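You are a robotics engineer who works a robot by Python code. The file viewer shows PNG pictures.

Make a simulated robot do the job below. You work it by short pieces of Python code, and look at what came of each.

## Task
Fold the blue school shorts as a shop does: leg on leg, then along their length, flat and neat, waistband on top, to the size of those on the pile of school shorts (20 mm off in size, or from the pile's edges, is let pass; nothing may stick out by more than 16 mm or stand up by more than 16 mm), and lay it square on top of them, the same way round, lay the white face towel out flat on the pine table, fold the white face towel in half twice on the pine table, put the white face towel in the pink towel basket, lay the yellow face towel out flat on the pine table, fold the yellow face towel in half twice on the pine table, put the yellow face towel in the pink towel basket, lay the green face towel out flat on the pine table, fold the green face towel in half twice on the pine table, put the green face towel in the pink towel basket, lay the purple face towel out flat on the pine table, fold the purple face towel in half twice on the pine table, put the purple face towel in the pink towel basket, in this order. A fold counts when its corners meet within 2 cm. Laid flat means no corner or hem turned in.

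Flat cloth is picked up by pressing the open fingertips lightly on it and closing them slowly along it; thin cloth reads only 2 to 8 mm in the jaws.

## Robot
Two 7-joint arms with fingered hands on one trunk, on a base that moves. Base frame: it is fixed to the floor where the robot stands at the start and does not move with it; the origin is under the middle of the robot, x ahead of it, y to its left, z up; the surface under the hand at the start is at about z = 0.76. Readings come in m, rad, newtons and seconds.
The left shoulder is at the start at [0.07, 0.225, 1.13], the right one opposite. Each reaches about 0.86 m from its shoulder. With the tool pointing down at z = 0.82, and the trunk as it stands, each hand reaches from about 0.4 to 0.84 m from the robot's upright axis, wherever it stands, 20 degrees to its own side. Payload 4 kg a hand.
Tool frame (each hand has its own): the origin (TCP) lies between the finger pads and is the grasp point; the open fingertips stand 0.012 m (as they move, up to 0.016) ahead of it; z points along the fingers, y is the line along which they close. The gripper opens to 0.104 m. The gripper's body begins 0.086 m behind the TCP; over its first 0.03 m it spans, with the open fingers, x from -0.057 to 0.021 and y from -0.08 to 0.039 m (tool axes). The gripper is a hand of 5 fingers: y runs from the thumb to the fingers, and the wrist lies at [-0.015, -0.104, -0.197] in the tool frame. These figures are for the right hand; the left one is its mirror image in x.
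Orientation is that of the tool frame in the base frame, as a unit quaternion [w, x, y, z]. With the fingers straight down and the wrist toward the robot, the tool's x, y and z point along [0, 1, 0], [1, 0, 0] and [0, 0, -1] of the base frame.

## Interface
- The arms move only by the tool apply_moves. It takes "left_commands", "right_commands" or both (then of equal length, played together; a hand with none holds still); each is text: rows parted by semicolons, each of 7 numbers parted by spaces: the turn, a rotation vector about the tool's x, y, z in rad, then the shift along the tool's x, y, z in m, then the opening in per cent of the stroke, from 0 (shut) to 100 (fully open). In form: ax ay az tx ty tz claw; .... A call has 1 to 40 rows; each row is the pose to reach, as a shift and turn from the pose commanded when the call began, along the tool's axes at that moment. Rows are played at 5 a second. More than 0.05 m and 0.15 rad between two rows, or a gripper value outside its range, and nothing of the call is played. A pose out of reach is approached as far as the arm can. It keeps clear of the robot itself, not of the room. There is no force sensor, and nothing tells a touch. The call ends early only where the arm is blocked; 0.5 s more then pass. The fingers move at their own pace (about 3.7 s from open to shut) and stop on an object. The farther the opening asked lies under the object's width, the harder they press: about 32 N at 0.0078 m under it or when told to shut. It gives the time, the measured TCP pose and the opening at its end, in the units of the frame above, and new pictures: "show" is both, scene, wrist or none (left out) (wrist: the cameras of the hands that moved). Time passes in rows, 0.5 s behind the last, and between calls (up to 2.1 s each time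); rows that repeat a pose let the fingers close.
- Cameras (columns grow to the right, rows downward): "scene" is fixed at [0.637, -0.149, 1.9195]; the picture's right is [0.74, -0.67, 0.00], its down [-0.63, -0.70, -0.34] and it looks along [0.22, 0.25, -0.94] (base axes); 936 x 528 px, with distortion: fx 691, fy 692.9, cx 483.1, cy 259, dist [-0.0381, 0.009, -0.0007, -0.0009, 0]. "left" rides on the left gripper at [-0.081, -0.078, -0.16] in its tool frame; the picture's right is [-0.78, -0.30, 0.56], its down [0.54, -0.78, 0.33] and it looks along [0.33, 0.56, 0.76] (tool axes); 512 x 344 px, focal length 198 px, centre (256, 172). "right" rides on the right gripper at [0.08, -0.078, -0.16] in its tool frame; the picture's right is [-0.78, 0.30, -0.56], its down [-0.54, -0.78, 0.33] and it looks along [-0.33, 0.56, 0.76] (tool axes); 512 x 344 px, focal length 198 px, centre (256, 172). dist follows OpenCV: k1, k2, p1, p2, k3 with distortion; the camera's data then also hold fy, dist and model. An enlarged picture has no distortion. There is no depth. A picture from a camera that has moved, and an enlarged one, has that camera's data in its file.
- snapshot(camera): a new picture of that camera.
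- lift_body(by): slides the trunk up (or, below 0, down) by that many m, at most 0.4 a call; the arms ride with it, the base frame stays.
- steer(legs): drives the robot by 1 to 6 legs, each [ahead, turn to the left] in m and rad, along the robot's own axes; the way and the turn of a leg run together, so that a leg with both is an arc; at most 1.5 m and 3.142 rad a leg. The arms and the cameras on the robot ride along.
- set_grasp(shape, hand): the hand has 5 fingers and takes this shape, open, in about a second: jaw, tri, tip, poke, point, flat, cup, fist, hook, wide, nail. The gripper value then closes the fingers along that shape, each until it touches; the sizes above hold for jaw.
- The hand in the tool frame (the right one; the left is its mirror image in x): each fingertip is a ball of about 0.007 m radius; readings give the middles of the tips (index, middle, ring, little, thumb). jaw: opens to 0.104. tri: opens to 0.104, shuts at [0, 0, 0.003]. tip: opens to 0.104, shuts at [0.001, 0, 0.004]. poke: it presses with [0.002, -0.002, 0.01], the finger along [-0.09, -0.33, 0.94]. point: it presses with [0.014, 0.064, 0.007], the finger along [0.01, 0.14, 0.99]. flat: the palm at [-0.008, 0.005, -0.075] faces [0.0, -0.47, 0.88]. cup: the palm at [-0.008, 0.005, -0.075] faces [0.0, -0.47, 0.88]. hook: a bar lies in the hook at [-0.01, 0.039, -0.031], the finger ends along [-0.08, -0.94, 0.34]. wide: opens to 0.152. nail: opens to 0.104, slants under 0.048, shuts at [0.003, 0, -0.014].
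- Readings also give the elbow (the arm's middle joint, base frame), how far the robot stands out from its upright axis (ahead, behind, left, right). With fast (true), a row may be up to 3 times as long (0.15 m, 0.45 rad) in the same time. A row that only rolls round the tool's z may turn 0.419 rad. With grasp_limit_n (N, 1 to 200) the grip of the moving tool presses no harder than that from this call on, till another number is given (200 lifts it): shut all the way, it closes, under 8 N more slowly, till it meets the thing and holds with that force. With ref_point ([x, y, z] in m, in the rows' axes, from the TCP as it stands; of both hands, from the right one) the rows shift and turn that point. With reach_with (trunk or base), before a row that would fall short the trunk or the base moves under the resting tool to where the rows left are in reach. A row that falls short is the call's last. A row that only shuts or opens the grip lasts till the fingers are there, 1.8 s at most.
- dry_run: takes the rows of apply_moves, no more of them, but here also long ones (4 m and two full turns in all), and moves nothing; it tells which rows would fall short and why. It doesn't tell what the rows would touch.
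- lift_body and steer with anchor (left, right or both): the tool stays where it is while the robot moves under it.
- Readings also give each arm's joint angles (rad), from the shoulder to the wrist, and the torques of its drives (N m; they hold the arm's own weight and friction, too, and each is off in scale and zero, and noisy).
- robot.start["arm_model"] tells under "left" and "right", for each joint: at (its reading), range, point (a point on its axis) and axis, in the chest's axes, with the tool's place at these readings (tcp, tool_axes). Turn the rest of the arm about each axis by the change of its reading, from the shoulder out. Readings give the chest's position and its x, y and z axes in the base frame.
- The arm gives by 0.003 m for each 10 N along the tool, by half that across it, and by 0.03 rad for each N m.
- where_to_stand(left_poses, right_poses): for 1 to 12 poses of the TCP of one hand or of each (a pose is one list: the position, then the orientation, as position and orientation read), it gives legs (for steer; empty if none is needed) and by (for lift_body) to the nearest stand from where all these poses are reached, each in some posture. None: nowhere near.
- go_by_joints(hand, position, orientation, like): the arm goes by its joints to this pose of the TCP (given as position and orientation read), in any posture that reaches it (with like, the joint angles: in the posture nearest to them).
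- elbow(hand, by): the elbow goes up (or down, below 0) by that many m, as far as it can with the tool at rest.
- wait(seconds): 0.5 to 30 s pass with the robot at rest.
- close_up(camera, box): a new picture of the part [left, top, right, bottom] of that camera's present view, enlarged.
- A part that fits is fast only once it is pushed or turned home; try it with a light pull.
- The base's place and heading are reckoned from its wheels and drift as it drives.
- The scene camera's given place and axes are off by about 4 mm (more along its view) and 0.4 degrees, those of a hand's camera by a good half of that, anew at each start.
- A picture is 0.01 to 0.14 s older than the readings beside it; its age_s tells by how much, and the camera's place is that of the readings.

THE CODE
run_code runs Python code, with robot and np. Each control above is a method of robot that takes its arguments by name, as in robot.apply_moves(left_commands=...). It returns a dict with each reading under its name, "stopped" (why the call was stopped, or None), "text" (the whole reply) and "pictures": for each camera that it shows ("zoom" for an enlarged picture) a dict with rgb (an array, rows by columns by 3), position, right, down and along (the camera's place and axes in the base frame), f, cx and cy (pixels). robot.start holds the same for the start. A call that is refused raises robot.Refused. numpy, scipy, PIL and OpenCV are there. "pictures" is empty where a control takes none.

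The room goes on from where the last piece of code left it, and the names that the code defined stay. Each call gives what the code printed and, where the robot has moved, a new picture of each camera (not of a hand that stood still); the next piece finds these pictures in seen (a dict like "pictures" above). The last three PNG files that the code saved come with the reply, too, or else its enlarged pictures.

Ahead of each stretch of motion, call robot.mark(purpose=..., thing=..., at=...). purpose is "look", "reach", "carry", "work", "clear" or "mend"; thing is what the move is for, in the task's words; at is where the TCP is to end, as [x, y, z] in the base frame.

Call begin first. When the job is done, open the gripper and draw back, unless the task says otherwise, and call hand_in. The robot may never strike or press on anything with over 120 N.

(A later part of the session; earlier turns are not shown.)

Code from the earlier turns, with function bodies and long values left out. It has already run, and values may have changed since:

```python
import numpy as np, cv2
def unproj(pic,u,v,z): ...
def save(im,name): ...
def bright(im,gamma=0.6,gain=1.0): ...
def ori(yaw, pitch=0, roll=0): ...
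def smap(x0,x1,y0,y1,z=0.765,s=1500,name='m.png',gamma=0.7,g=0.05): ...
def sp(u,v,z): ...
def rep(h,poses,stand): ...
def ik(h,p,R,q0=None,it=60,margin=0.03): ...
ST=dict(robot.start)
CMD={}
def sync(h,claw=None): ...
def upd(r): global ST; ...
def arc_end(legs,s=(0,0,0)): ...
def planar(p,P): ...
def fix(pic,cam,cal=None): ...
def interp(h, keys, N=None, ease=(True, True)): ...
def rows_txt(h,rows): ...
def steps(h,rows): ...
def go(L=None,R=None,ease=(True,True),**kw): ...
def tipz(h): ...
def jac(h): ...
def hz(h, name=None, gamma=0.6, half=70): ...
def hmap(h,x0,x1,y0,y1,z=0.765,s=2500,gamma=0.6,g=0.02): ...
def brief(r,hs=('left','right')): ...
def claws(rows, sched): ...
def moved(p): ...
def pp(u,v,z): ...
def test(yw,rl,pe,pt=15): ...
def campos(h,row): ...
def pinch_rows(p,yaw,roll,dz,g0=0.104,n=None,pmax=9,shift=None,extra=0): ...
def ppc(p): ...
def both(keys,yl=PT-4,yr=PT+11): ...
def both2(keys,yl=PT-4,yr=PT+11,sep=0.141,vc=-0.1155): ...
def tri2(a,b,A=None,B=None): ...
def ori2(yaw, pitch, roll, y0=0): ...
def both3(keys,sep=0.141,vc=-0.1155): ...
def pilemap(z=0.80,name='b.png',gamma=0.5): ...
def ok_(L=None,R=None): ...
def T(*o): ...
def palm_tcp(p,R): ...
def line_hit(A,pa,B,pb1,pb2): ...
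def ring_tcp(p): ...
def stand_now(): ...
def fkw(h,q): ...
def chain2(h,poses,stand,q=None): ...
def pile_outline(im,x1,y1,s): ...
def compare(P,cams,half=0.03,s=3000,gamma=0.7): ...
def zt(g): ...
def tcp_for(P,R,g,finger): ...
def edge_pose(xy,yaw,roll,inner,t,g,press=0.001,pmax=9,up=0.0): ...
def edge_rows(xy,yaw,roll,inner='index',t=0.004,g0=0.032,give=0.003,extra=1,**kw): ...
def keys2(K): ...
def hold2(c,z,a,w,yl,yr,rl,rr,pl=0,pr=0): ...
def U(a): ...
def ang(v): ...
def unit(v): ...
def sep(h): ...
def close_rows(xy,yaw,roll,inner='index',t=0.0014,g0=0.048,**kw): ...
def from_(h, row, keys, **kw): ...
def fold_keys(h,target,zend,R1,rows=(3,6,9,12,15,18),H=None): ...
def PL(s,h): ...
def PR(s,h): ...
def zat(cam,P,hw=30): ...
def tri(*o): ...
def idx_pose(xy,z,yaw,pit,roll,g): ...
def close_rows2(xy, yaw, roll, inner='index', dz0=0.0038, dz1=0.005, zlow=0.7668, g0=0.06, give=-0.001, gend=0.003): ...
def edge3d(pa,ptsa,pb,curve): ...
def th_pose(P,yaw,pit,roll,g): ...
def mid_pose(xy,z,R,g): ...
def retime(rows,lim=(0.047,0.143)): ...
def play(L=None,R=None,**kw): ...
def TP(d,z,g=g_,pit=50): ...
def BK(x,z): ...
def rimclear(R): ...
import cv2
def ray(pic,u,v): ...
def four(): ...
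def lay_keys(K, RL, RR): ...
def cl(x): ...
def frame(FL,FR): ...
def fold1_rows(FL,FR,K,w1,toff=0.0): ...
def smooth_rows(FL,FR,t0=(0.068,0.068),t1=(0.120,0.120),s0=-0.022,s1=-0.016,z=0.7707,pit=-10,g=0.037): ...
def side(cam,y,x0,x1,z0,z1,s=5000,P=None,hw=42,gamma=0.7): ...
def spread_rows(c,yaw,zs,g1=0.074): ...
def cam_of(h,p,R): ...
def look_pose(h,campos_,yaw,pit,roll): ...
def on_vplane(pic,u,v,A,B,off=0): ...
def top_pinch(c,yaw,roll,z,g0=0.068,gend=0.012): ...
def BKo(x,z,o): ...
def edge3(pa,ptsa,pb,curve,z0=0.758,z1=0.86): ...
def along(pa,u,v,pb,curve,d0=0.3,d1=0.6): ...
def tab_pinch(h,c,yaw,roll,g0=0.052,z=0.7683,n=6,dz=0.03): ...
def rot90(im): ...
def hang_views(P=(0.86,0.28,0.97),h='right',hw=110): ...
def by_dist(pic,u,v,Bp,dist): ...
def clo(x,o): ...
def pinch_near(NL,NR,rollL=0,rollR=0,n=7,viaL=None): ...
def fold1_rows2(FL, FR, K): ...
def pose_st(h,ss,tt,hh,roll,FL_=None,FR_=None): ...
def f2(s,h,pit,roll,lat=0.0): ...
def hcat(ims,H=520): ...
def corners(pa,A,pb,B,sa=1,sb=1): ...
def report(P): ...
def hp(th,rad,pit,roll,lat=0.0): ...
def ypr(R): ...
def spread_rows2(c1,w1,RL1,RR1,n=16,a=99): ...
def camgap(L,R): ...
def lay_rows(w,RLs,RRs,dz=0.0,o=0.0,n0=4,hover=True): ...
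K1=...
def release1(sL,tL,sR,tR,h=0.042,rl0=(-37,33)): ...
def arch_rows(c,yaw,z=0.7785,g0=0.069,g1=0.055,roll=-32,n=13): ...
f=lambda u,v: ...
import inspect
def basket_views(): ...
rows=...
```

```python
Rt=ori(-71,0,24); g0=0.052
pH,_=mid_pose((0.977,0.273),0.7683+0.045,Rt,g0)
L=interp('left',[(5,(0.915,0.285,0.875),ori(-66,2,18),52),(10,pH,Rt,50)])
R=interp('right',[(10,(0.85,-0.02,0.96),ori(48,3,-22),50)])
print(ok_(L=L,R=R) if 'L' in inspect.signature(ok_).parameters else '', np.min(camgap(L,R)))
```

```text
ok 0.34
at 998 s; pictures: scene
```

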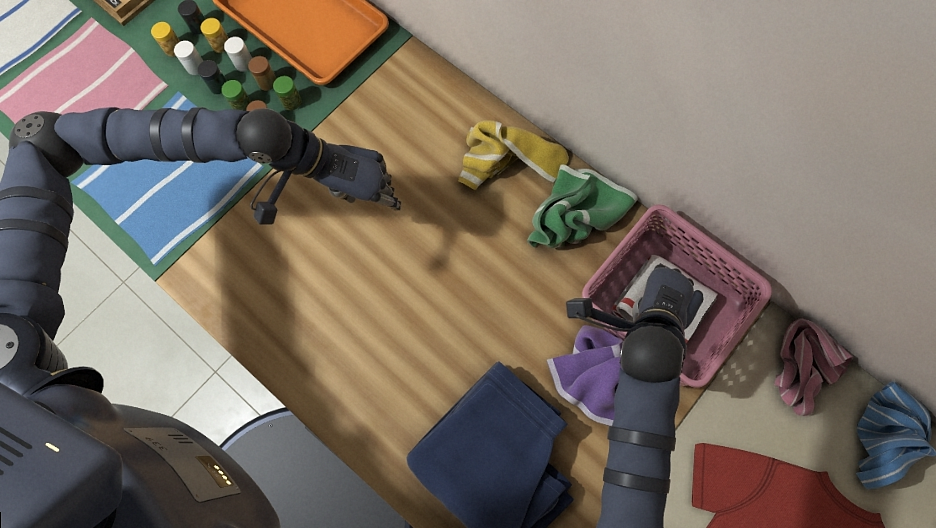

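```python
robot.mark(purpose='reach',thing='yellow face towel',at=[0.977,0.273,0.77])
play(L=L,R=R,grasp_limit_n=12)
smap(0.96,1.18,-0.25,-0.01,z=0.775,s=3500,name='a.png',g=0.02)
save(hmap('left',0.92,1.06,0.20,0.34,z=0.770,s=5000,g=0.01),'b.png')
zs=zat('scene',(1.025,-0.195,0.775),hw=22); save(bright(zs['rgb'],0.7),'c.png')
tipz('left')
```

```text
t 1000.6 stopped: None chest z 1.1289 
   left [0.9752 0.2723 0.8151] err [-0.7 -0.3 -0.9] rot 0.005 gap 0.0534 q [ 1.24  0.36 -1.33  0.99  1.53 -0.79 -1.05]
   right [ 0.8494 -0.0199  0.9597] err [-0.6  0.1 -0.3] rot 0.003 gap 0.0515 q [ 1.42  0.99 -1.34  2.1   0.95 -1.19  0.36]
map: x=1.180-row/3500  y=-0.010-col/3500
   left tips [[0.988, 0.2406, 0.8111], [0.9631, 0.2732, 0.862], [0.9739, 0.2784, 0.875], [0.9656, 0.3055, 0.8113]]
at 1001 s; pictures: scene, right, left, a.png, b.png, c.png
```

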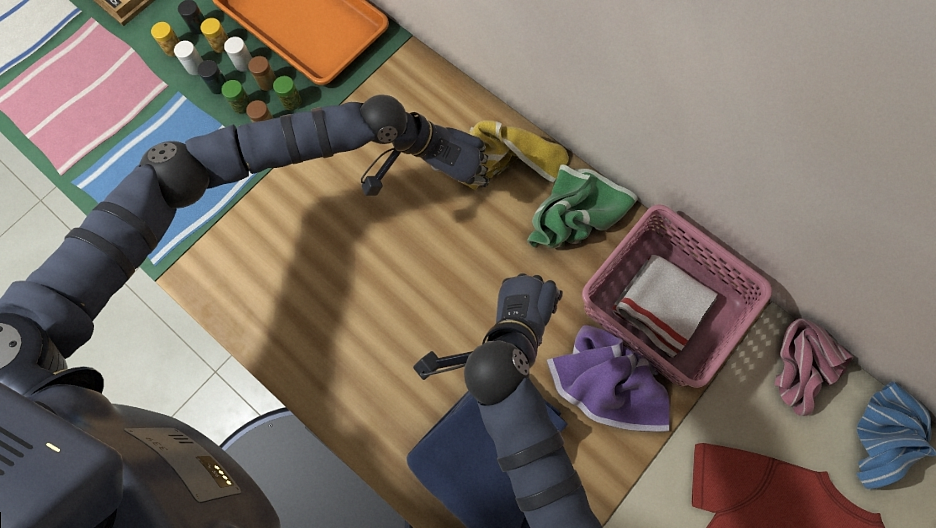

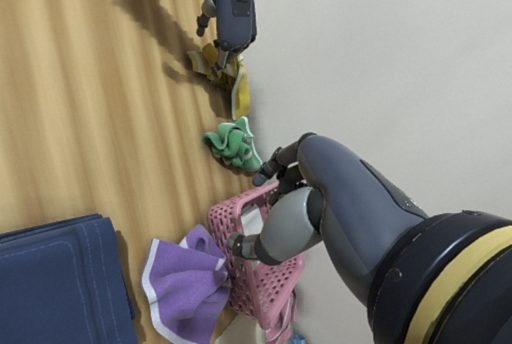

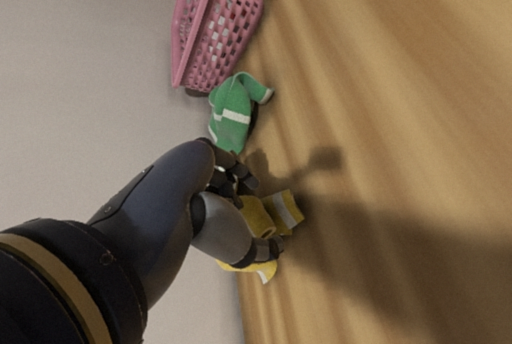

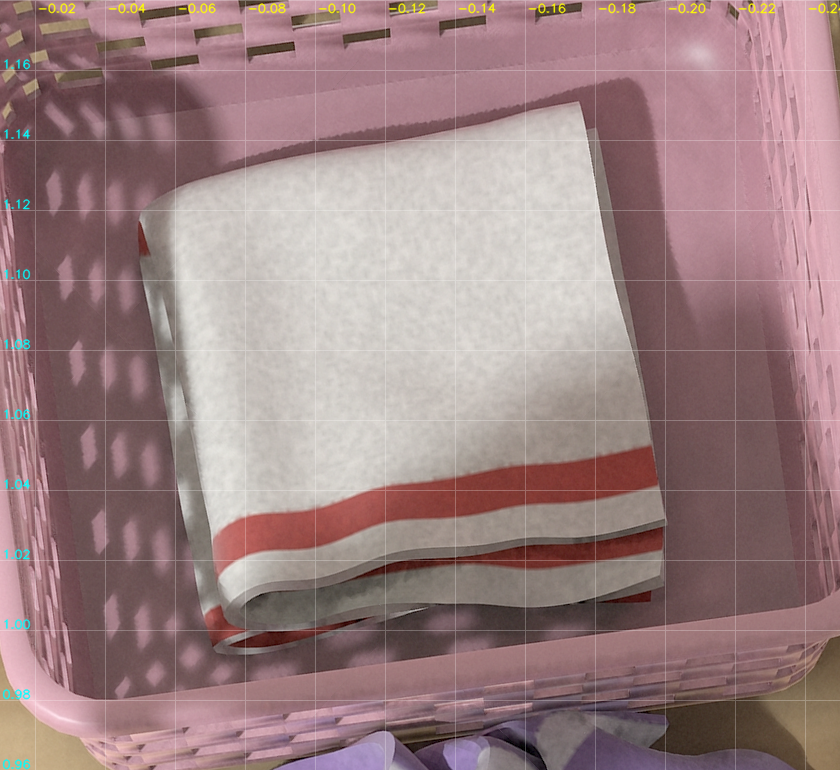

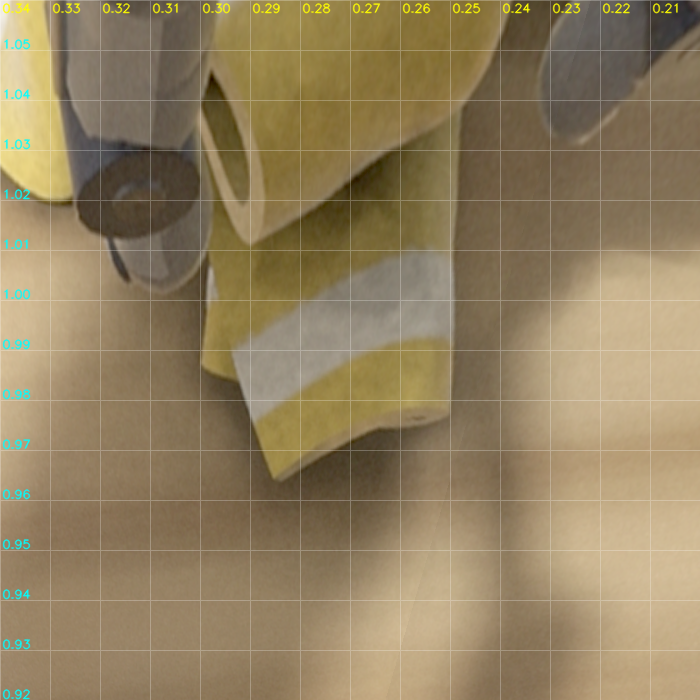

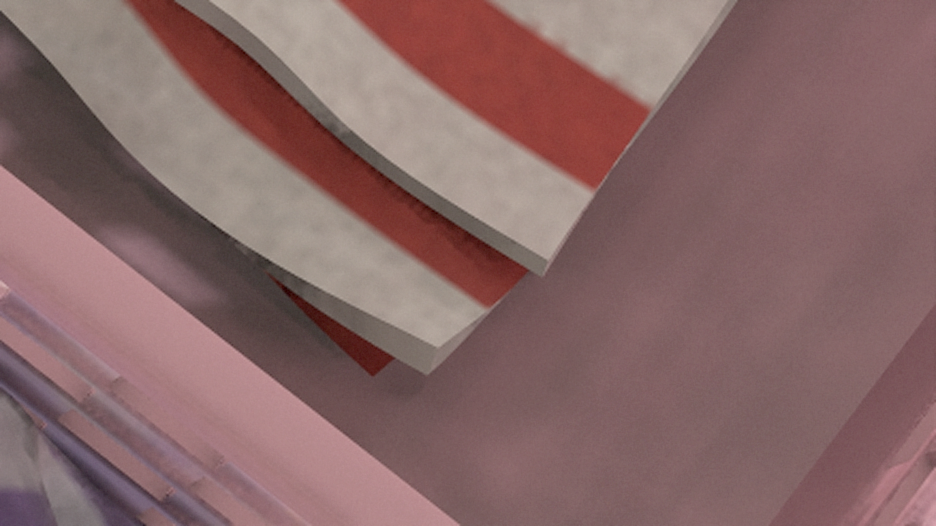

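```python
P4=unproj(zs,544,268,0.779); P3=unproj(zs,434,361,0.776); P1=unproj(zs,377,370,0.767)
print(P4,P3,P1); 
for a,b in ((P4,P3),(P4,P1),(P3,P1)): print(np.linalg.norm((a-b)[:2]).round(4),np.linalg.norm(a-b).round(4))
print(zs['f'],zs['rgb'].shape)
```

```text
[ 1.0295 -0.2002  0.779 ] [ 1.014  -0.1993  0.776 ] [ 1.0116 -0.1961  0.767 ]
0.0155 0.0158
0.0183 0.0219
0.004 0.0098
10504.4 (526, 936, 3)
at 1001 s; pictures: none, as the robot has not moved
```

```python
L=tab_pinch('left',(0.977,0.273),-71,24,g0=0.052,z=0.7683,n=5,dz=0.03)
play(L=L,grasp_limit_n=12)
print(sep('left')); tipz('left')
save(hz('left'),'a.png')
zr=zat('right',(0.98,0.27,0.79),hw=45); save(bright(zr['rgb'],0.6),'b.png')
zs=zat('scene',(0.99,0.27,0.79),hw=60); save(bright(zs['rgb'],0.7),'c.png')
```

```text
t 1005.2 stopped: None chest z 1.1283 
   left [0.9747 0.2725 0.8039] err [-0.6  0.1 -0.4] rot 0.002 gap 0.0000 q [ 1.23  0.36 -1.35  0.98  1.54 -0.77 -1.06]
0.015045597362683875
   left tips [[0.9768, 0.2675, 0.8], [0.9597, 0.2706, 0.8584], [0.9707, 0.2775, 0.8707], [0.973, 0.2821, 0.8001]]
at 1006 s; pictures: scene, left, a.png, b.png, c.png
```

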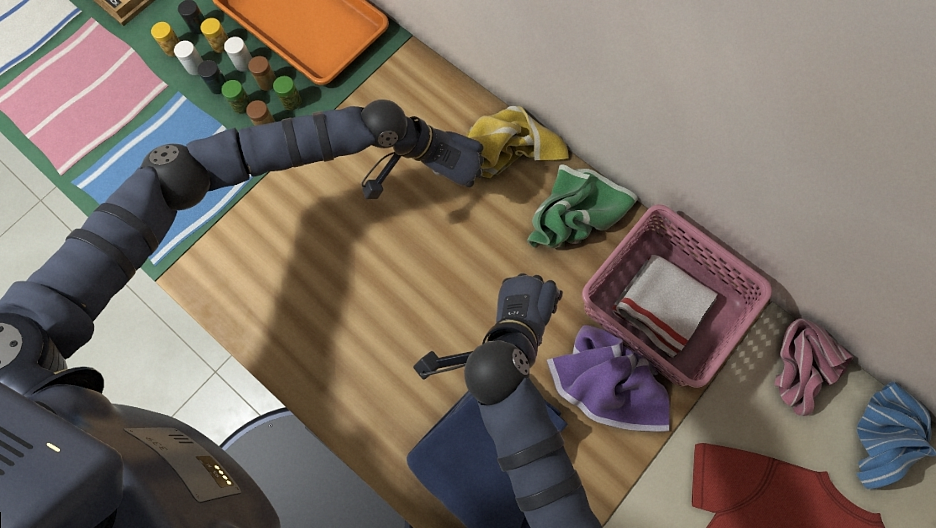

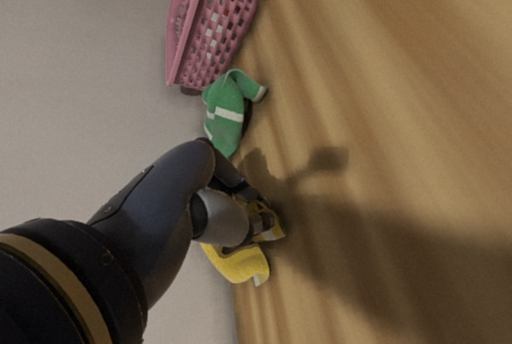

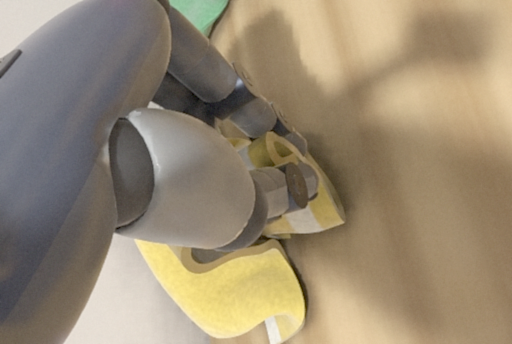

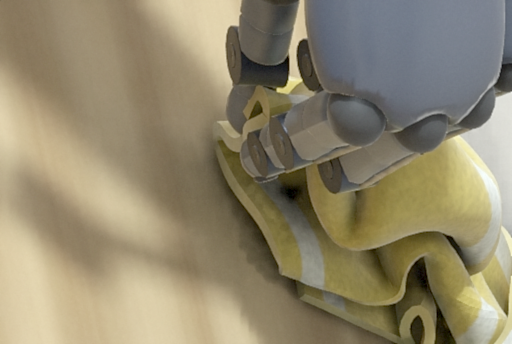

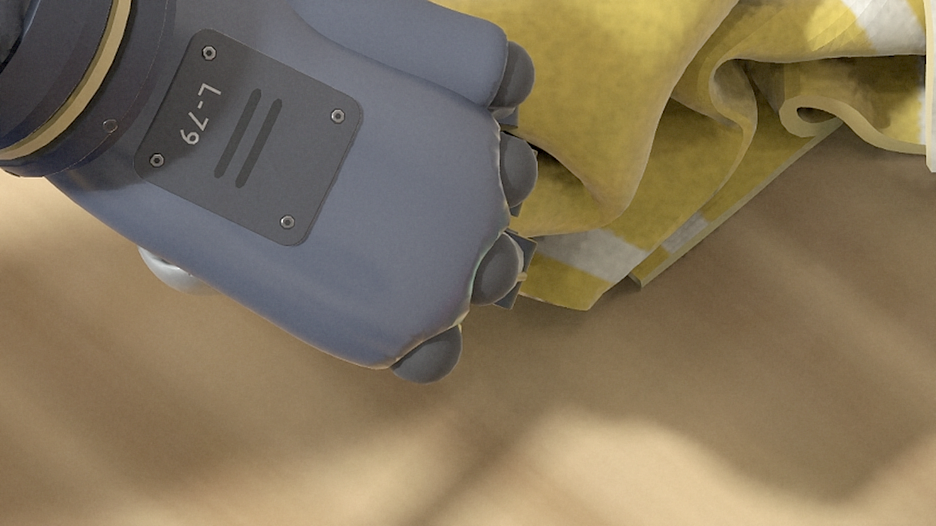

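```python
robot.mark(purpose='work',thing='yellow face towel',at=[0.885,0.28,1.17])
L=interp('left',[(5,(0.965,0.278,0.90),ori(-68,1,21),0),(11,(0.92,0.28,1.07),ori(-60,4,14),0),(17,(0.885,0.28,1.17),ori(-55,6,10),0)])
R=interp('right',[(5,None,None,50),(17,(0.78,0.115,0.96),ori(64,0,-50),42)])
print(camgap(L,R))
play(L=L,R=R,grasp_limit_n=12)
print(sep('left'))
zs,zr=hang_views()
save(hz('left',half=110),'c.png')
```

```text
(np.float64(0.305), np.float64(0.383))
t 1009.9 stopped: None chest z 1.1291 
   left [0.885  0.2801 1.1693] err [ 0.   0.1 -0.7] rot 0.005 gap 0.0000 q [ 1.79  0.52 -1.19  1.27  1.71 -1.33 -0.38]
   right [0.7795 0.1149 0.9595] err [-0.5 -0.1 -0.5] rot 0.006 gap 0.0439 q [ 1.46  0.5  -1.58  2.28  0.43 -1.61  0.48]
0.01517728565982732
at 1012 s; pictures: scene, right, left, a.png, b.png, c.png
```

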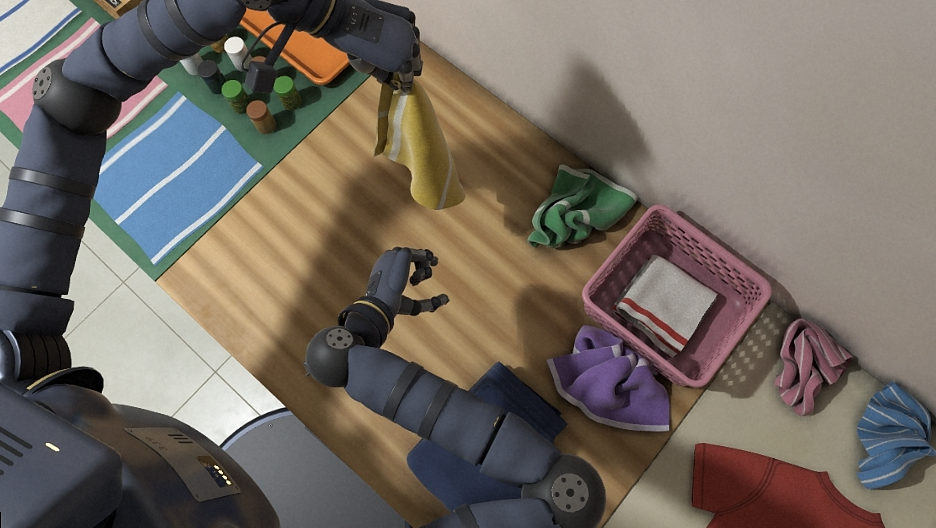

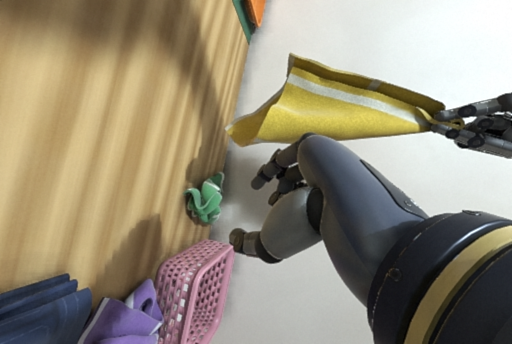

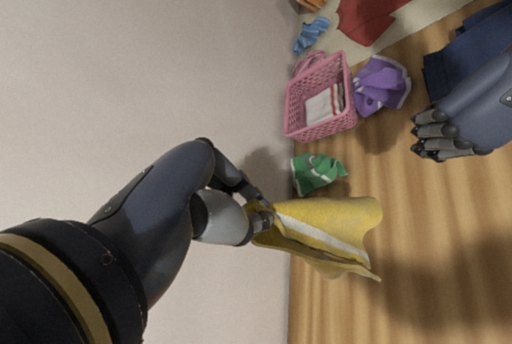

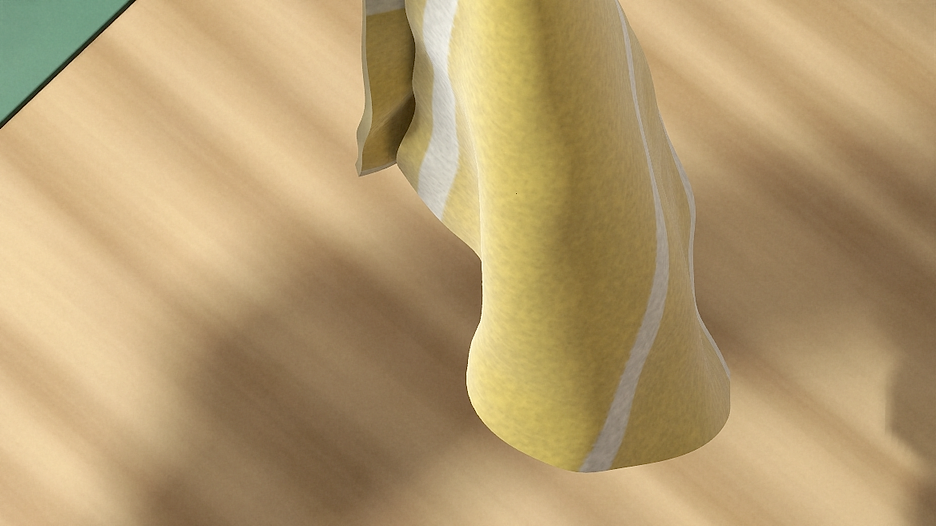

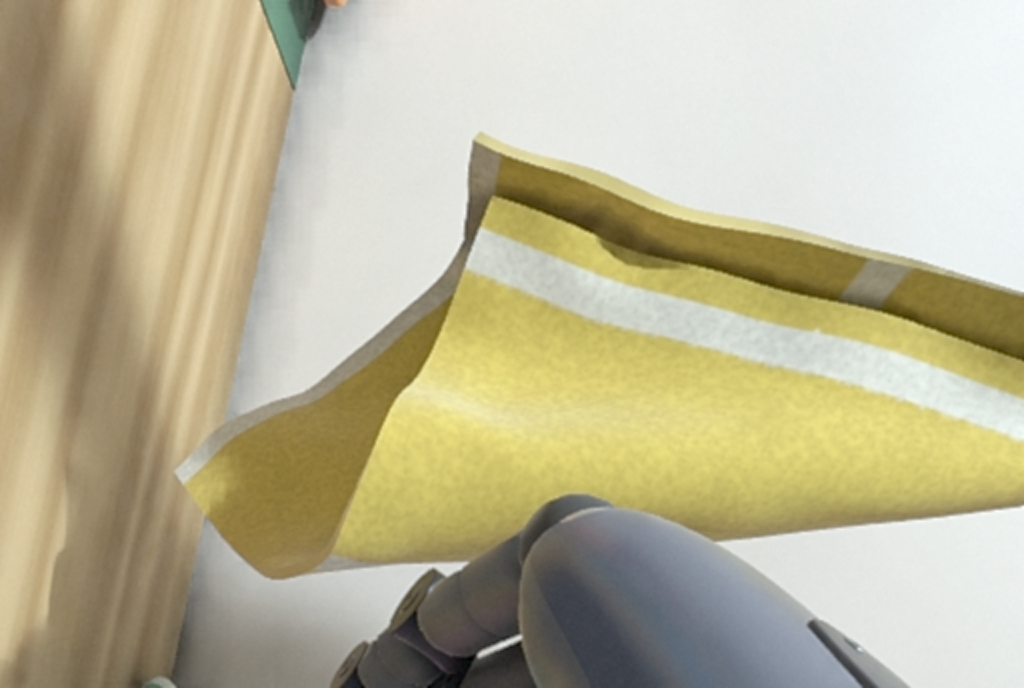

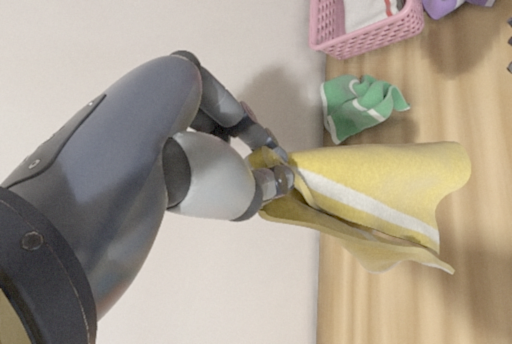

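```python
zs=zat('scene',(0.86,0.32,0.97),hw=55); zr=zat('right',(0.86,0.32,0.95),hw=60); zl=zat('left',(0.86,0.32,0.95),hw=55)
save(bright(zs['rgb'],0.8),'a.png'); save(cv2.resize(bright(zr['rgb'],0.8),None,fx=2,fy=2,interpolation=cv2.INTER_CUBIC),'b.png'); save(cv2.resize(bright(zl['rgb'],0.8),None,fx=2,fy=2,interpolation=cv2.INTER_CUBIC),'c.png')
print(ST['time'] if 'time' in ST else '')
```

```text
at 1016 s; pictures: a.png, b.png, c.png
```

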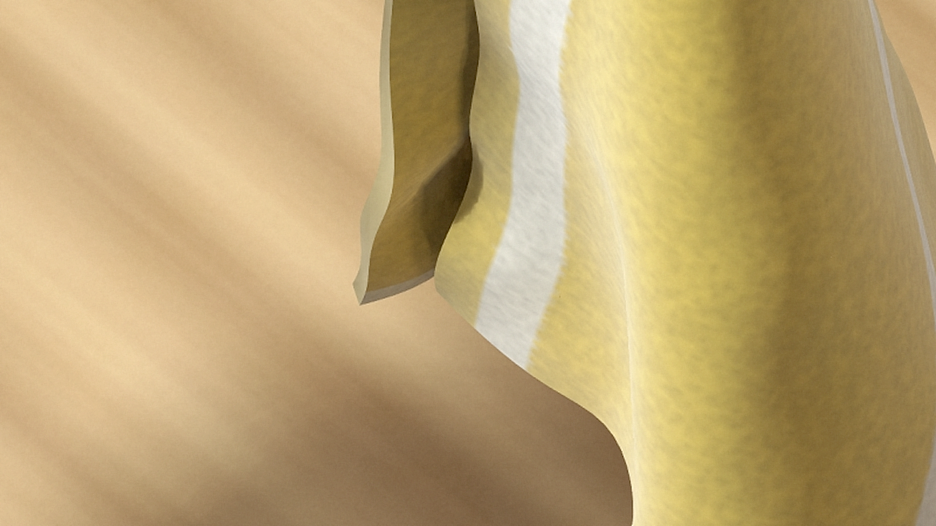

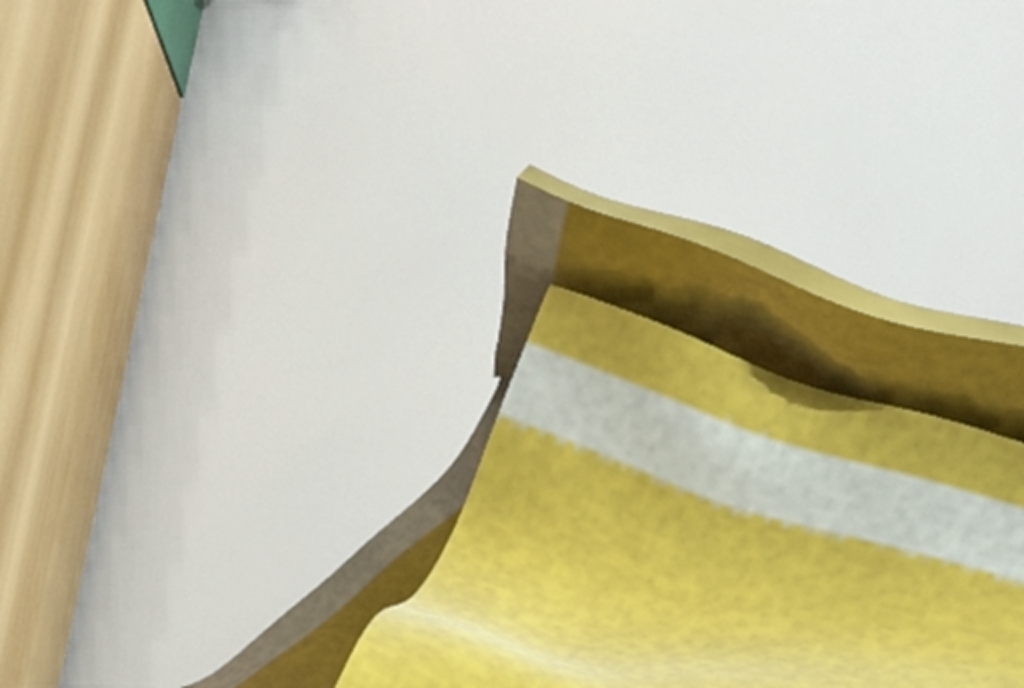

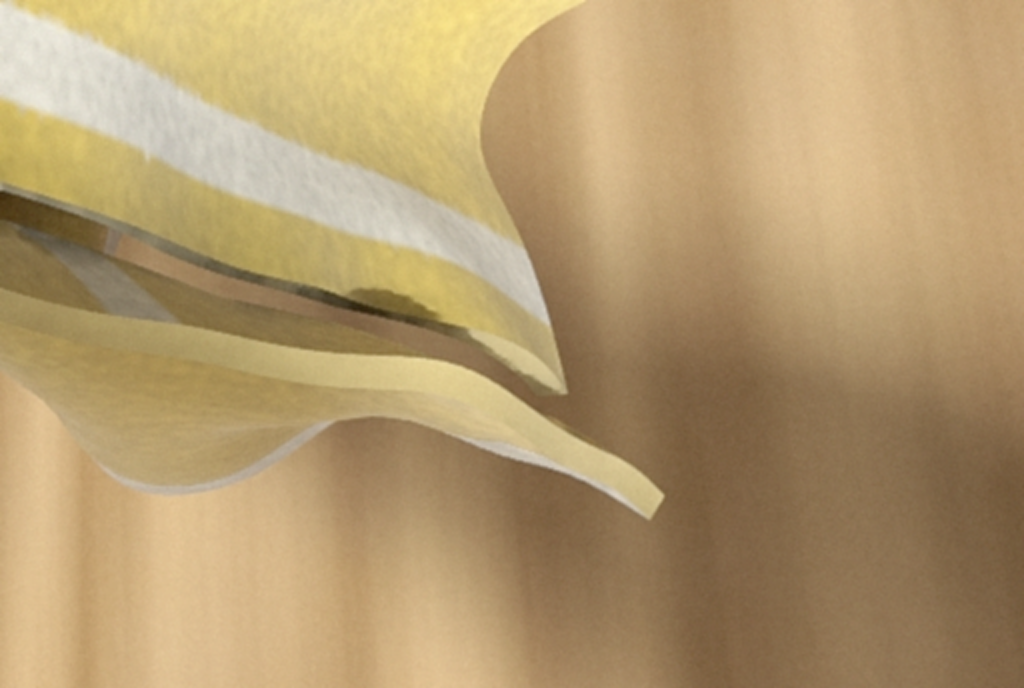

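```python
B=tri((zs,358,298),(zr,262,86),(zl,328,254)); A=tri((zs,437,285),(zr,276,143),(zl,283,196)); print(A,B)
print('B',tri((zs,358,298),(zr,262,86)),tri((zr,262,86),(zl,328,254)))
print('A',tri((zs,437,285),(zr,276,143)),tri((zr,276,143),(zl,283,196)))
print('A stripe1',tri((zs,474,325),(zr,264,171),(zl,274,162)),'stripe2',tri((zs,528,370),(zr,249,208),(zl,261,122)))
```

```text
(array([0.8532, 0.3266, 0.9555]), np.float64(0.00348341411565261)) (array([0.8424, 0.3395, 0.9478]), np.float64(0.0029075048398681204))
B (array([0.845 , 0.3419, 0.9467]), np.float64(0.0010044274834382643)) (array([0.8399, 0.3383, 0.948 ]), np.float64(0.0004346520939539137))
A (array([0.8564, 0.3299, 0.9541]), np.float64(0.0004339545459952885)) (array([0.8504, 0.3248, 0.9554]), np.float64(0.0007188431726521696))
A stripe1 (array([0.8552, 0.317 , 0.9532]), np.float64(0.0021135631300483954)) stripe2 (array([0.859 , 0.3051, 0.9501]), np.float64(0.0014852757072308684))
at 1016 s; pictures: none, as the robot has not moved
```

```python
for yw in (45,55,66,80,95):
    print(yw,[ (rl,ok_(R=interp('right',[(14,(0.86,0.31,0.972),ori(yw,0,rl),42)]))) for rl in (-40,-52,-64)])
print([ (j['range']) for j in robot.start['arm_model']['right']['joints']] if 'joints' in robot.start['arm_model']['right'] else robot.start['arm_model']['right'].keys())
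```

```text
45 [(-40, 'ok'), (-52, 'ok'), (-64, 'ok')]
55 [(-40, 'ok'), (-52, 'ok'), (-64, 'ok')]
66 [(-40, 'ok'), (-52, 'ok'), (-64, 'ok')]
80 [(-40, 'ok'), (-52, 'ok'), (-64, 'ok')]
95 [(-40, 'ok'), (-52, 'ok'), (-64, 'ok')]
dict_keys(['at', 'range', 'point', 'axis', 'slides', 'tcp', 'tool_axes'])
at 1020 s; pictures: scene
```

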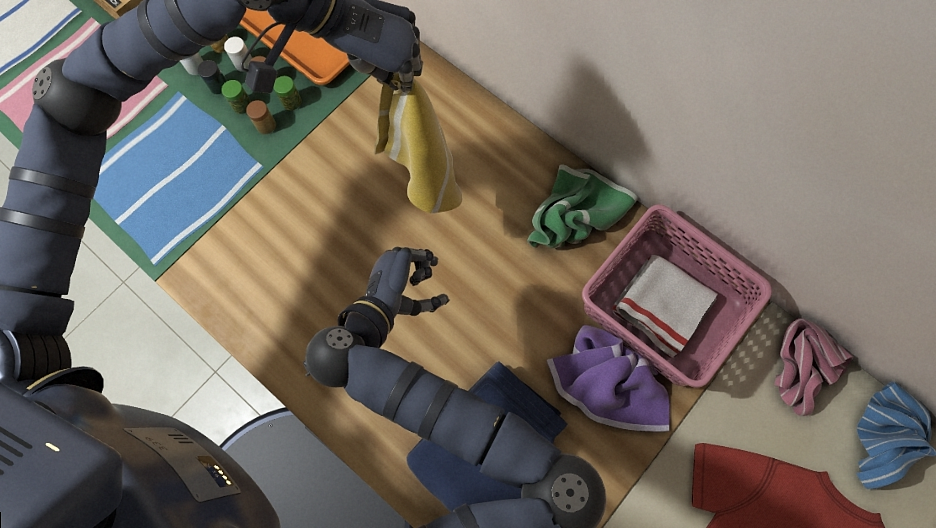

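```python
robot.mark(purpose='reach',thing='yellow face towel',at=[0.858,0.307,0.973])
g=0.044
R=interp('right',[(4,(0.782,0.20,0.966),ori(65,0,-56),42),(9,*idx_pose((0.817,0.306),0.973,66,0,-62,g),42)])
play(R=R,grasp_limit_n=12)
tipz('right')
def slit_views(P=(0.85,0.32,0.965)):
    global zs,zr,zl
    zs=zat('scene',P,hw=55); zr=zat('right',P,hw=75); zl=zat('left',P,hw=55)
    save(bright(zs['rgb'],0.8),'a.png'); save(cv2.resize(bright(zr['rgb'],0.7),None,fx=2,fy=2,interpolation=cv2.INTER_CUBIC),'b.png'); save(cv2.resize(bright(zl['rgb'],0.7),None,fx=2,fy=2,interpolation=cv2.INTER_CUBIC),'c.png')
slit_views()
```

```text
t 1022.4 stopped: None chest z 1.1285 
   right [0.8013 0.2797 0.9741] err [-0.8  0.4 -0.4] rot 0.005 gap 0.0437 q [ 1.5  -0.02 -1.65  1.76  0.3  -1.63  0.4 ]
   right tips [[0.8162, 0.3048, 0.9726], [0.7658, 0.2912, 1.0047], [0.764, 0.2878, 1.023], [0.7914, 0.2515, 0.9727]]
at 1022 s; pictures: scene, right, a.png, b.png, c.png
```

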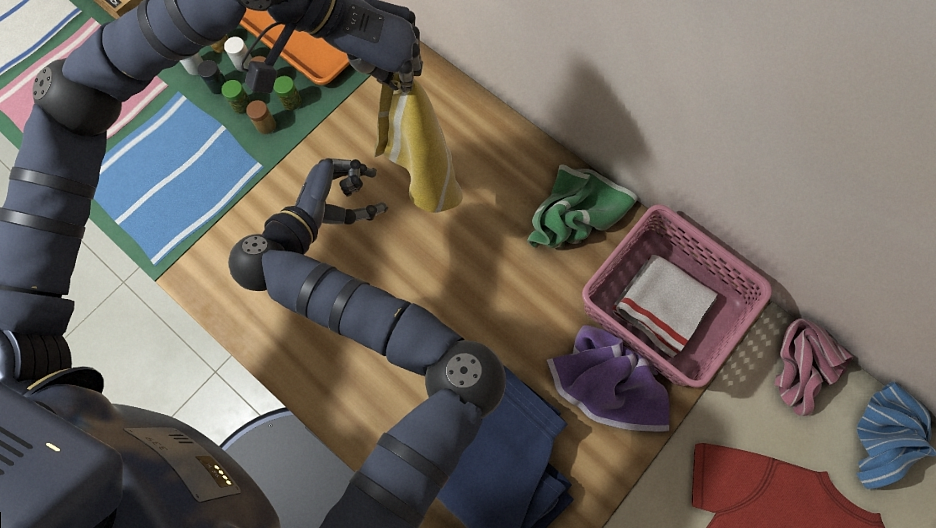

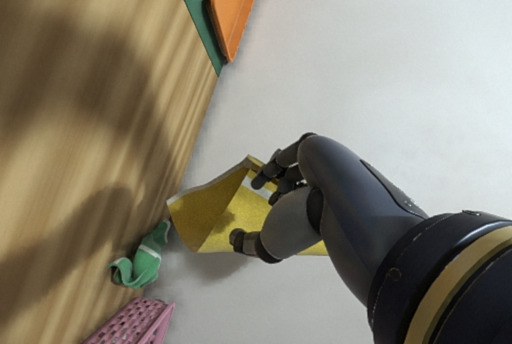

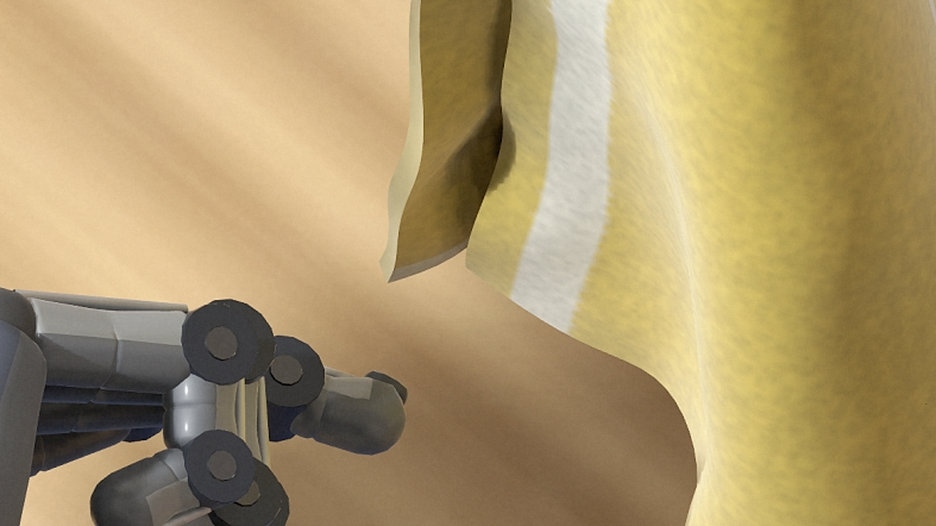

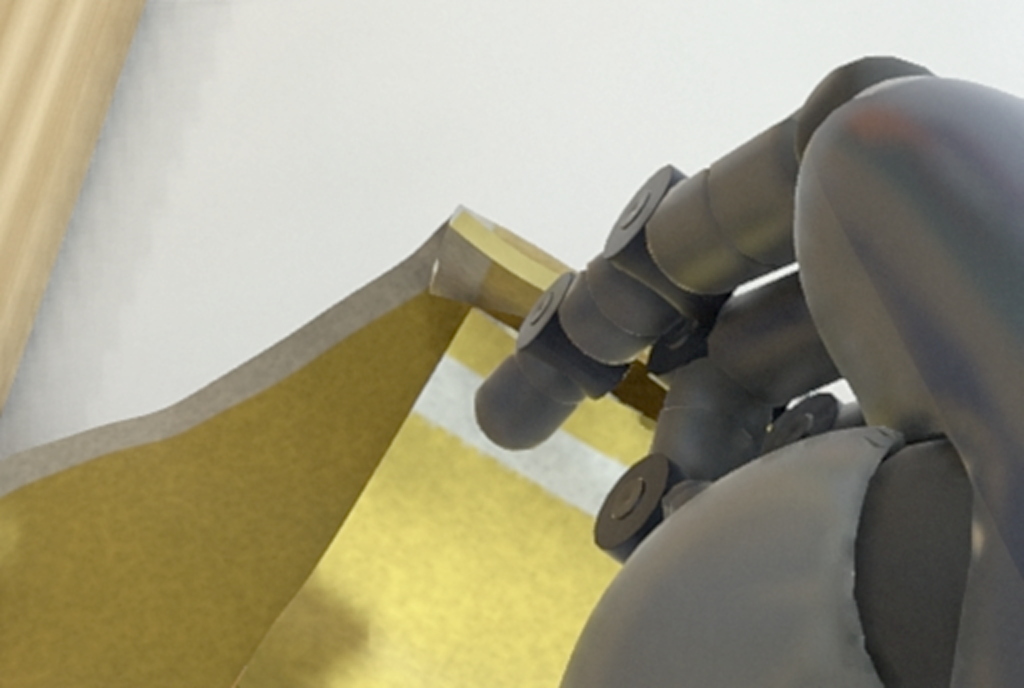

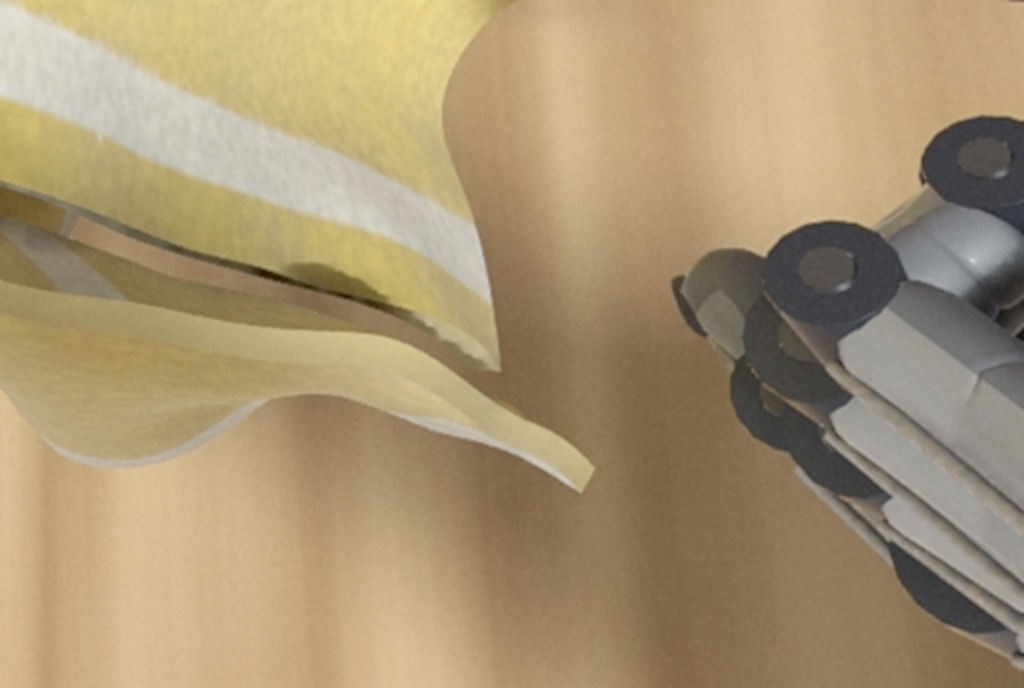

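```python
print('A',tri((zs,467,266),(zr,237,153),(zl,250,185)),tri((zs,467,266),(zr,237,153)),tri((zr,237,153),(zl,250,185)))
print('B',tri((zs,386,277),(zr,228,106),(zl,294,240)),tri((zs,386,277),(zr,228,106)),tri((zr,228,106),(zl,294,240)))
print('tip',tri((zs,372,420),(zr,258,203),(zl,362,147)))
print('A stripe',tri((zs,512,297),(zr,223,176),(zl,246,150)),tri((zs,570,333),(zr,206,204),(zl,236,108)))
```

```text
A (array([0.8531, 0.3255, 0.9551]), np.float64(0.001970464193207833)) (array([0.8513, 0.3256, 0.955 ]), np.float64(0.0005055522096712584)) (array([0.8552, 0.3254, 0.9544]), np.float64(0.00044139905389539935))
B (array([0.8425, 0.3385, 0.947 ]), np.float64(0.0021341781383882766)) (array([0.8406, 0.3384, 0.9471]), np.float64(3.0433009159604852e-05)) (array([0.8447, 0.3388, 0.9466]), np.float64(0.000689973869818641))
tip (array([0.8188, 0.306 , 0.9699]), np.float64(0.0030477925360814047))
A stripe (array([0.8555, 0.3158, 0.9528]), np.float64(0.0019354244443920297)) (array([0.8596, 0.304 , 0.95  ]), np.float64(0.002351425077367956))
at 1022 s; pictures: none, as the robot has not moved
```

```python
g=0.044; zc=0.971
R=interp('right',[(3,*idx_pose((0.839,0.322),zc,68,0,-63,g),42),(6,*idx_pose((0.849,0.343),zc,70,0,-64,g),42),(10,*idx_pose((0.875,0.342),zc,66,0,-64,g),42)])
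play(R=R,grasp_limit_n=12)
tipz('right'); slit_views((0.86,0.32,0.965))
```

```text
t 1024.9 stopped: None chest z 1.1289 
   right [0.8597 0.3155 0.9722] err [-0.3  0.2 -0.2] rot 0.003 gap 0.0437 q [ 1.46 -0.1  -1.62  1.48  0.24 -1.45  0.29]
   right tips [[0.8747, 0.3406, 0.9708], [0.8231, 0.3275, 1.0014], [0.8207, 0.3244, 1.0196], [0.8499, 0.2872, 0.9709]]
at 1026 s; pictures: scene, right, a.png, b.png, c.png
```

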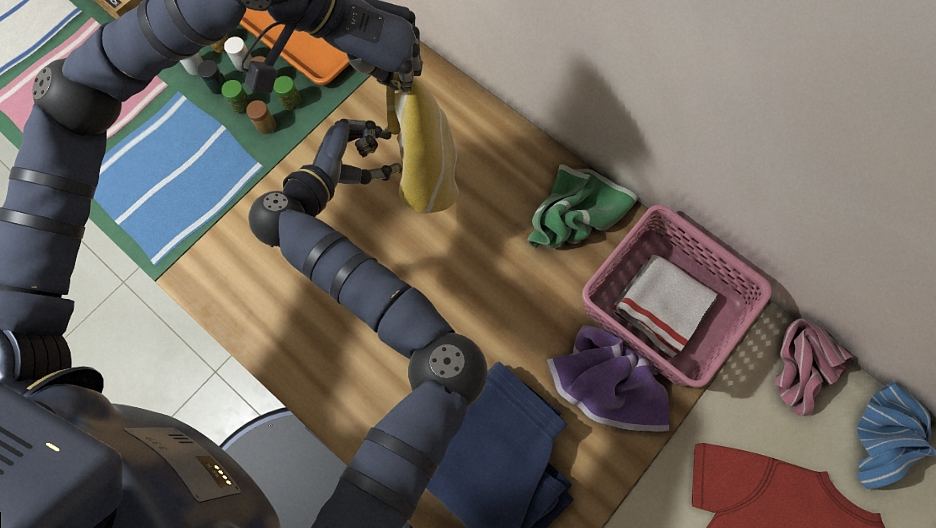

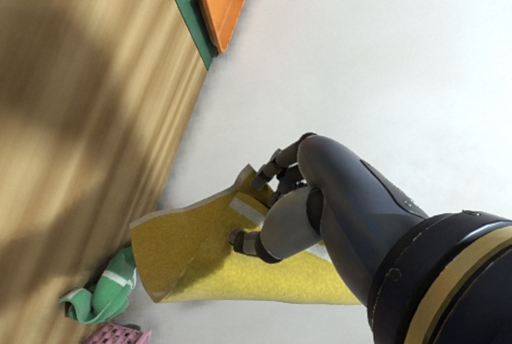

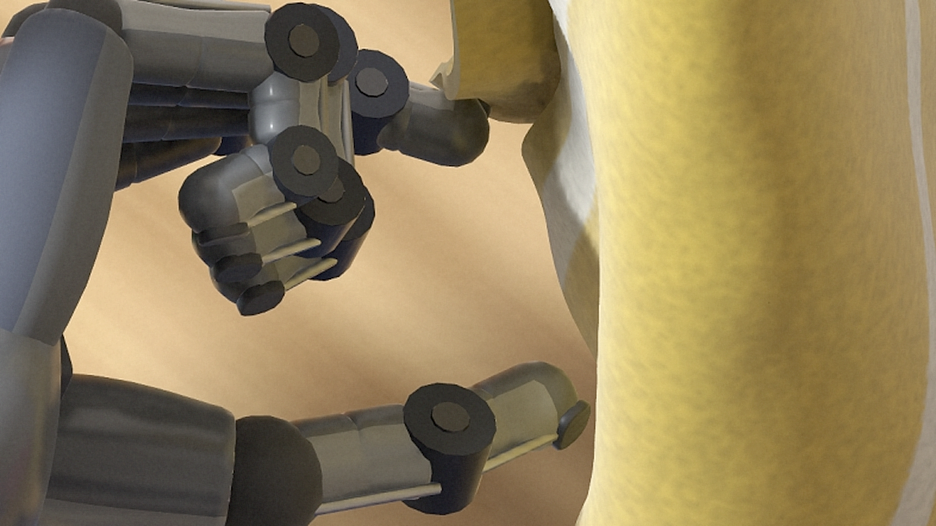

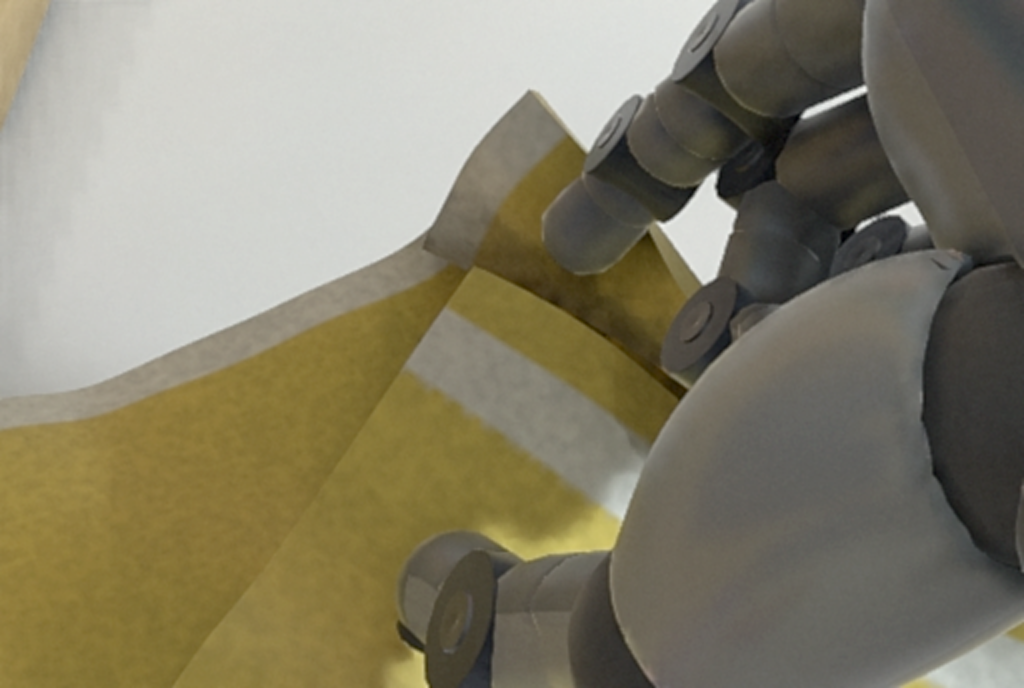

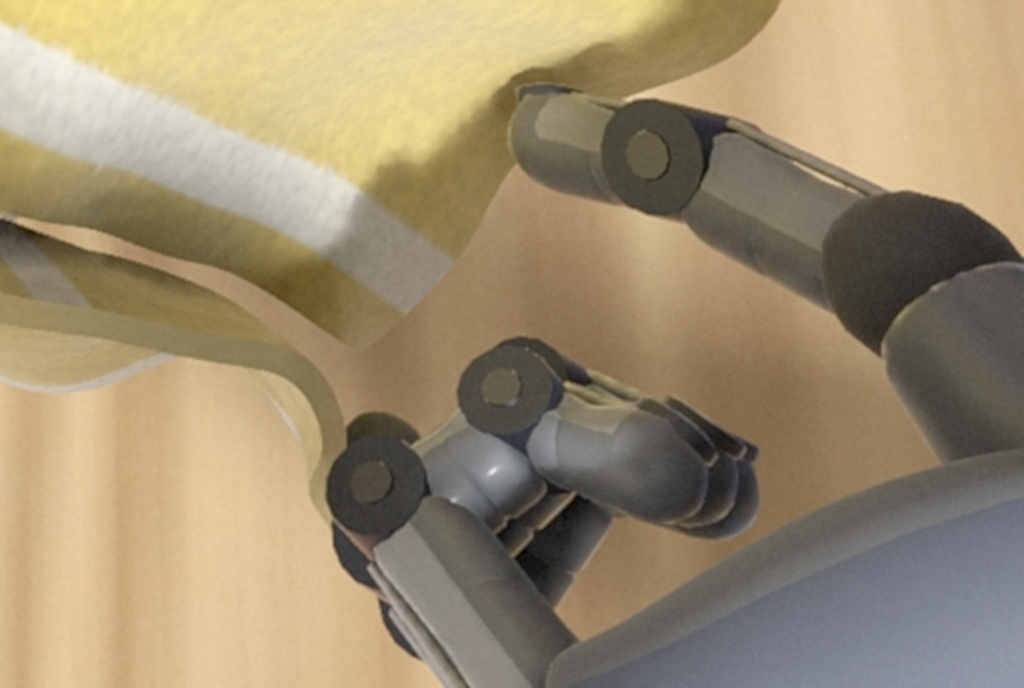

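```python
print(robot.start['arm_model']['left']['range'])
for P in ((0.885,0.28,1.17),(0.83,0.28,1.15)):
  for yw in (-55,-30,-5):
    print(P,yw,[(pt,rl,ok_(L=interp('left',[(14,P,ori(yw,pt,rl),0)]))[:2]) for pt in (6,25) for rl in (-25,-40,-55)])
zl=zat('left',CMD['left'][0],hw=60); zs=zat('scene',CMD['left'][0]-[0,0,0.02],hw=40)
save(cv2.resize(bright(zl['rgb'],0.7),None,fx=2,fy=2,interpolation=cv2.INTER_CUBIC),'a.png'); save(bright(zs['rgb'],0.7),'b.png')
```

```text
[[-1.15192, 2.96706], [-0.40143, 2.56563], [-2.56563, 2.56563], [0.03491, 2.51327], [-2.86234, 2.86234], [-2.00713, 2.00713], [-3.00197, 3.00197]]
(0.885, 0.28, 1.17) -55 [(6, -25, 'ok'), (6, -40, 'ok'), (6, -55, 'le'), (25, -25, 'ok'), (25, -40, 'ok'), (25, -55, 'ok')]
(0.885, 0.28, 1.17) -30 [(6, -25, 'ok'), (6, -40, 'ok'), (6, -55, 'ok'), (25, -25, 'ok'), (25, -40, 'ok'), (25, -55, 'ok')]
(0.885, 0.28, 1.17) -5 [(6, -25, 'ok'), (6, -40, 'ok'), (6, -55, 'ok'), (25, -25, 'ok'), (25, -40, 'ok'), (25, -55, 'ok')]
(0.83, 0.28, 1.15) -55 [(6, -25, 'ok'), (6, -40, 'ok'), (6, -55, 'ok'), (25, -25, 'ok'), (25, -40, 'ok'), (25, -55, 'ok')]
(0.83, 0.28, 1.15) -30 [(6, -25, 'ok'), (6, -40, 'ok'), (6, -55, 'ok'), (25, -25, 'ok'), (25, -40, 'ok'), (25, -55, 'ok')]
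(0.83, 0.28, 1.15) -5 [(6, -25, 'ok'), (6, -40, 'ok'), (6, -55, 'ok'), (25, -25, 'ok'), (25, -40, 'ok'), (25, -55, 'ok')]
at 1026 s; pictures: scene, a.png, b.png
```

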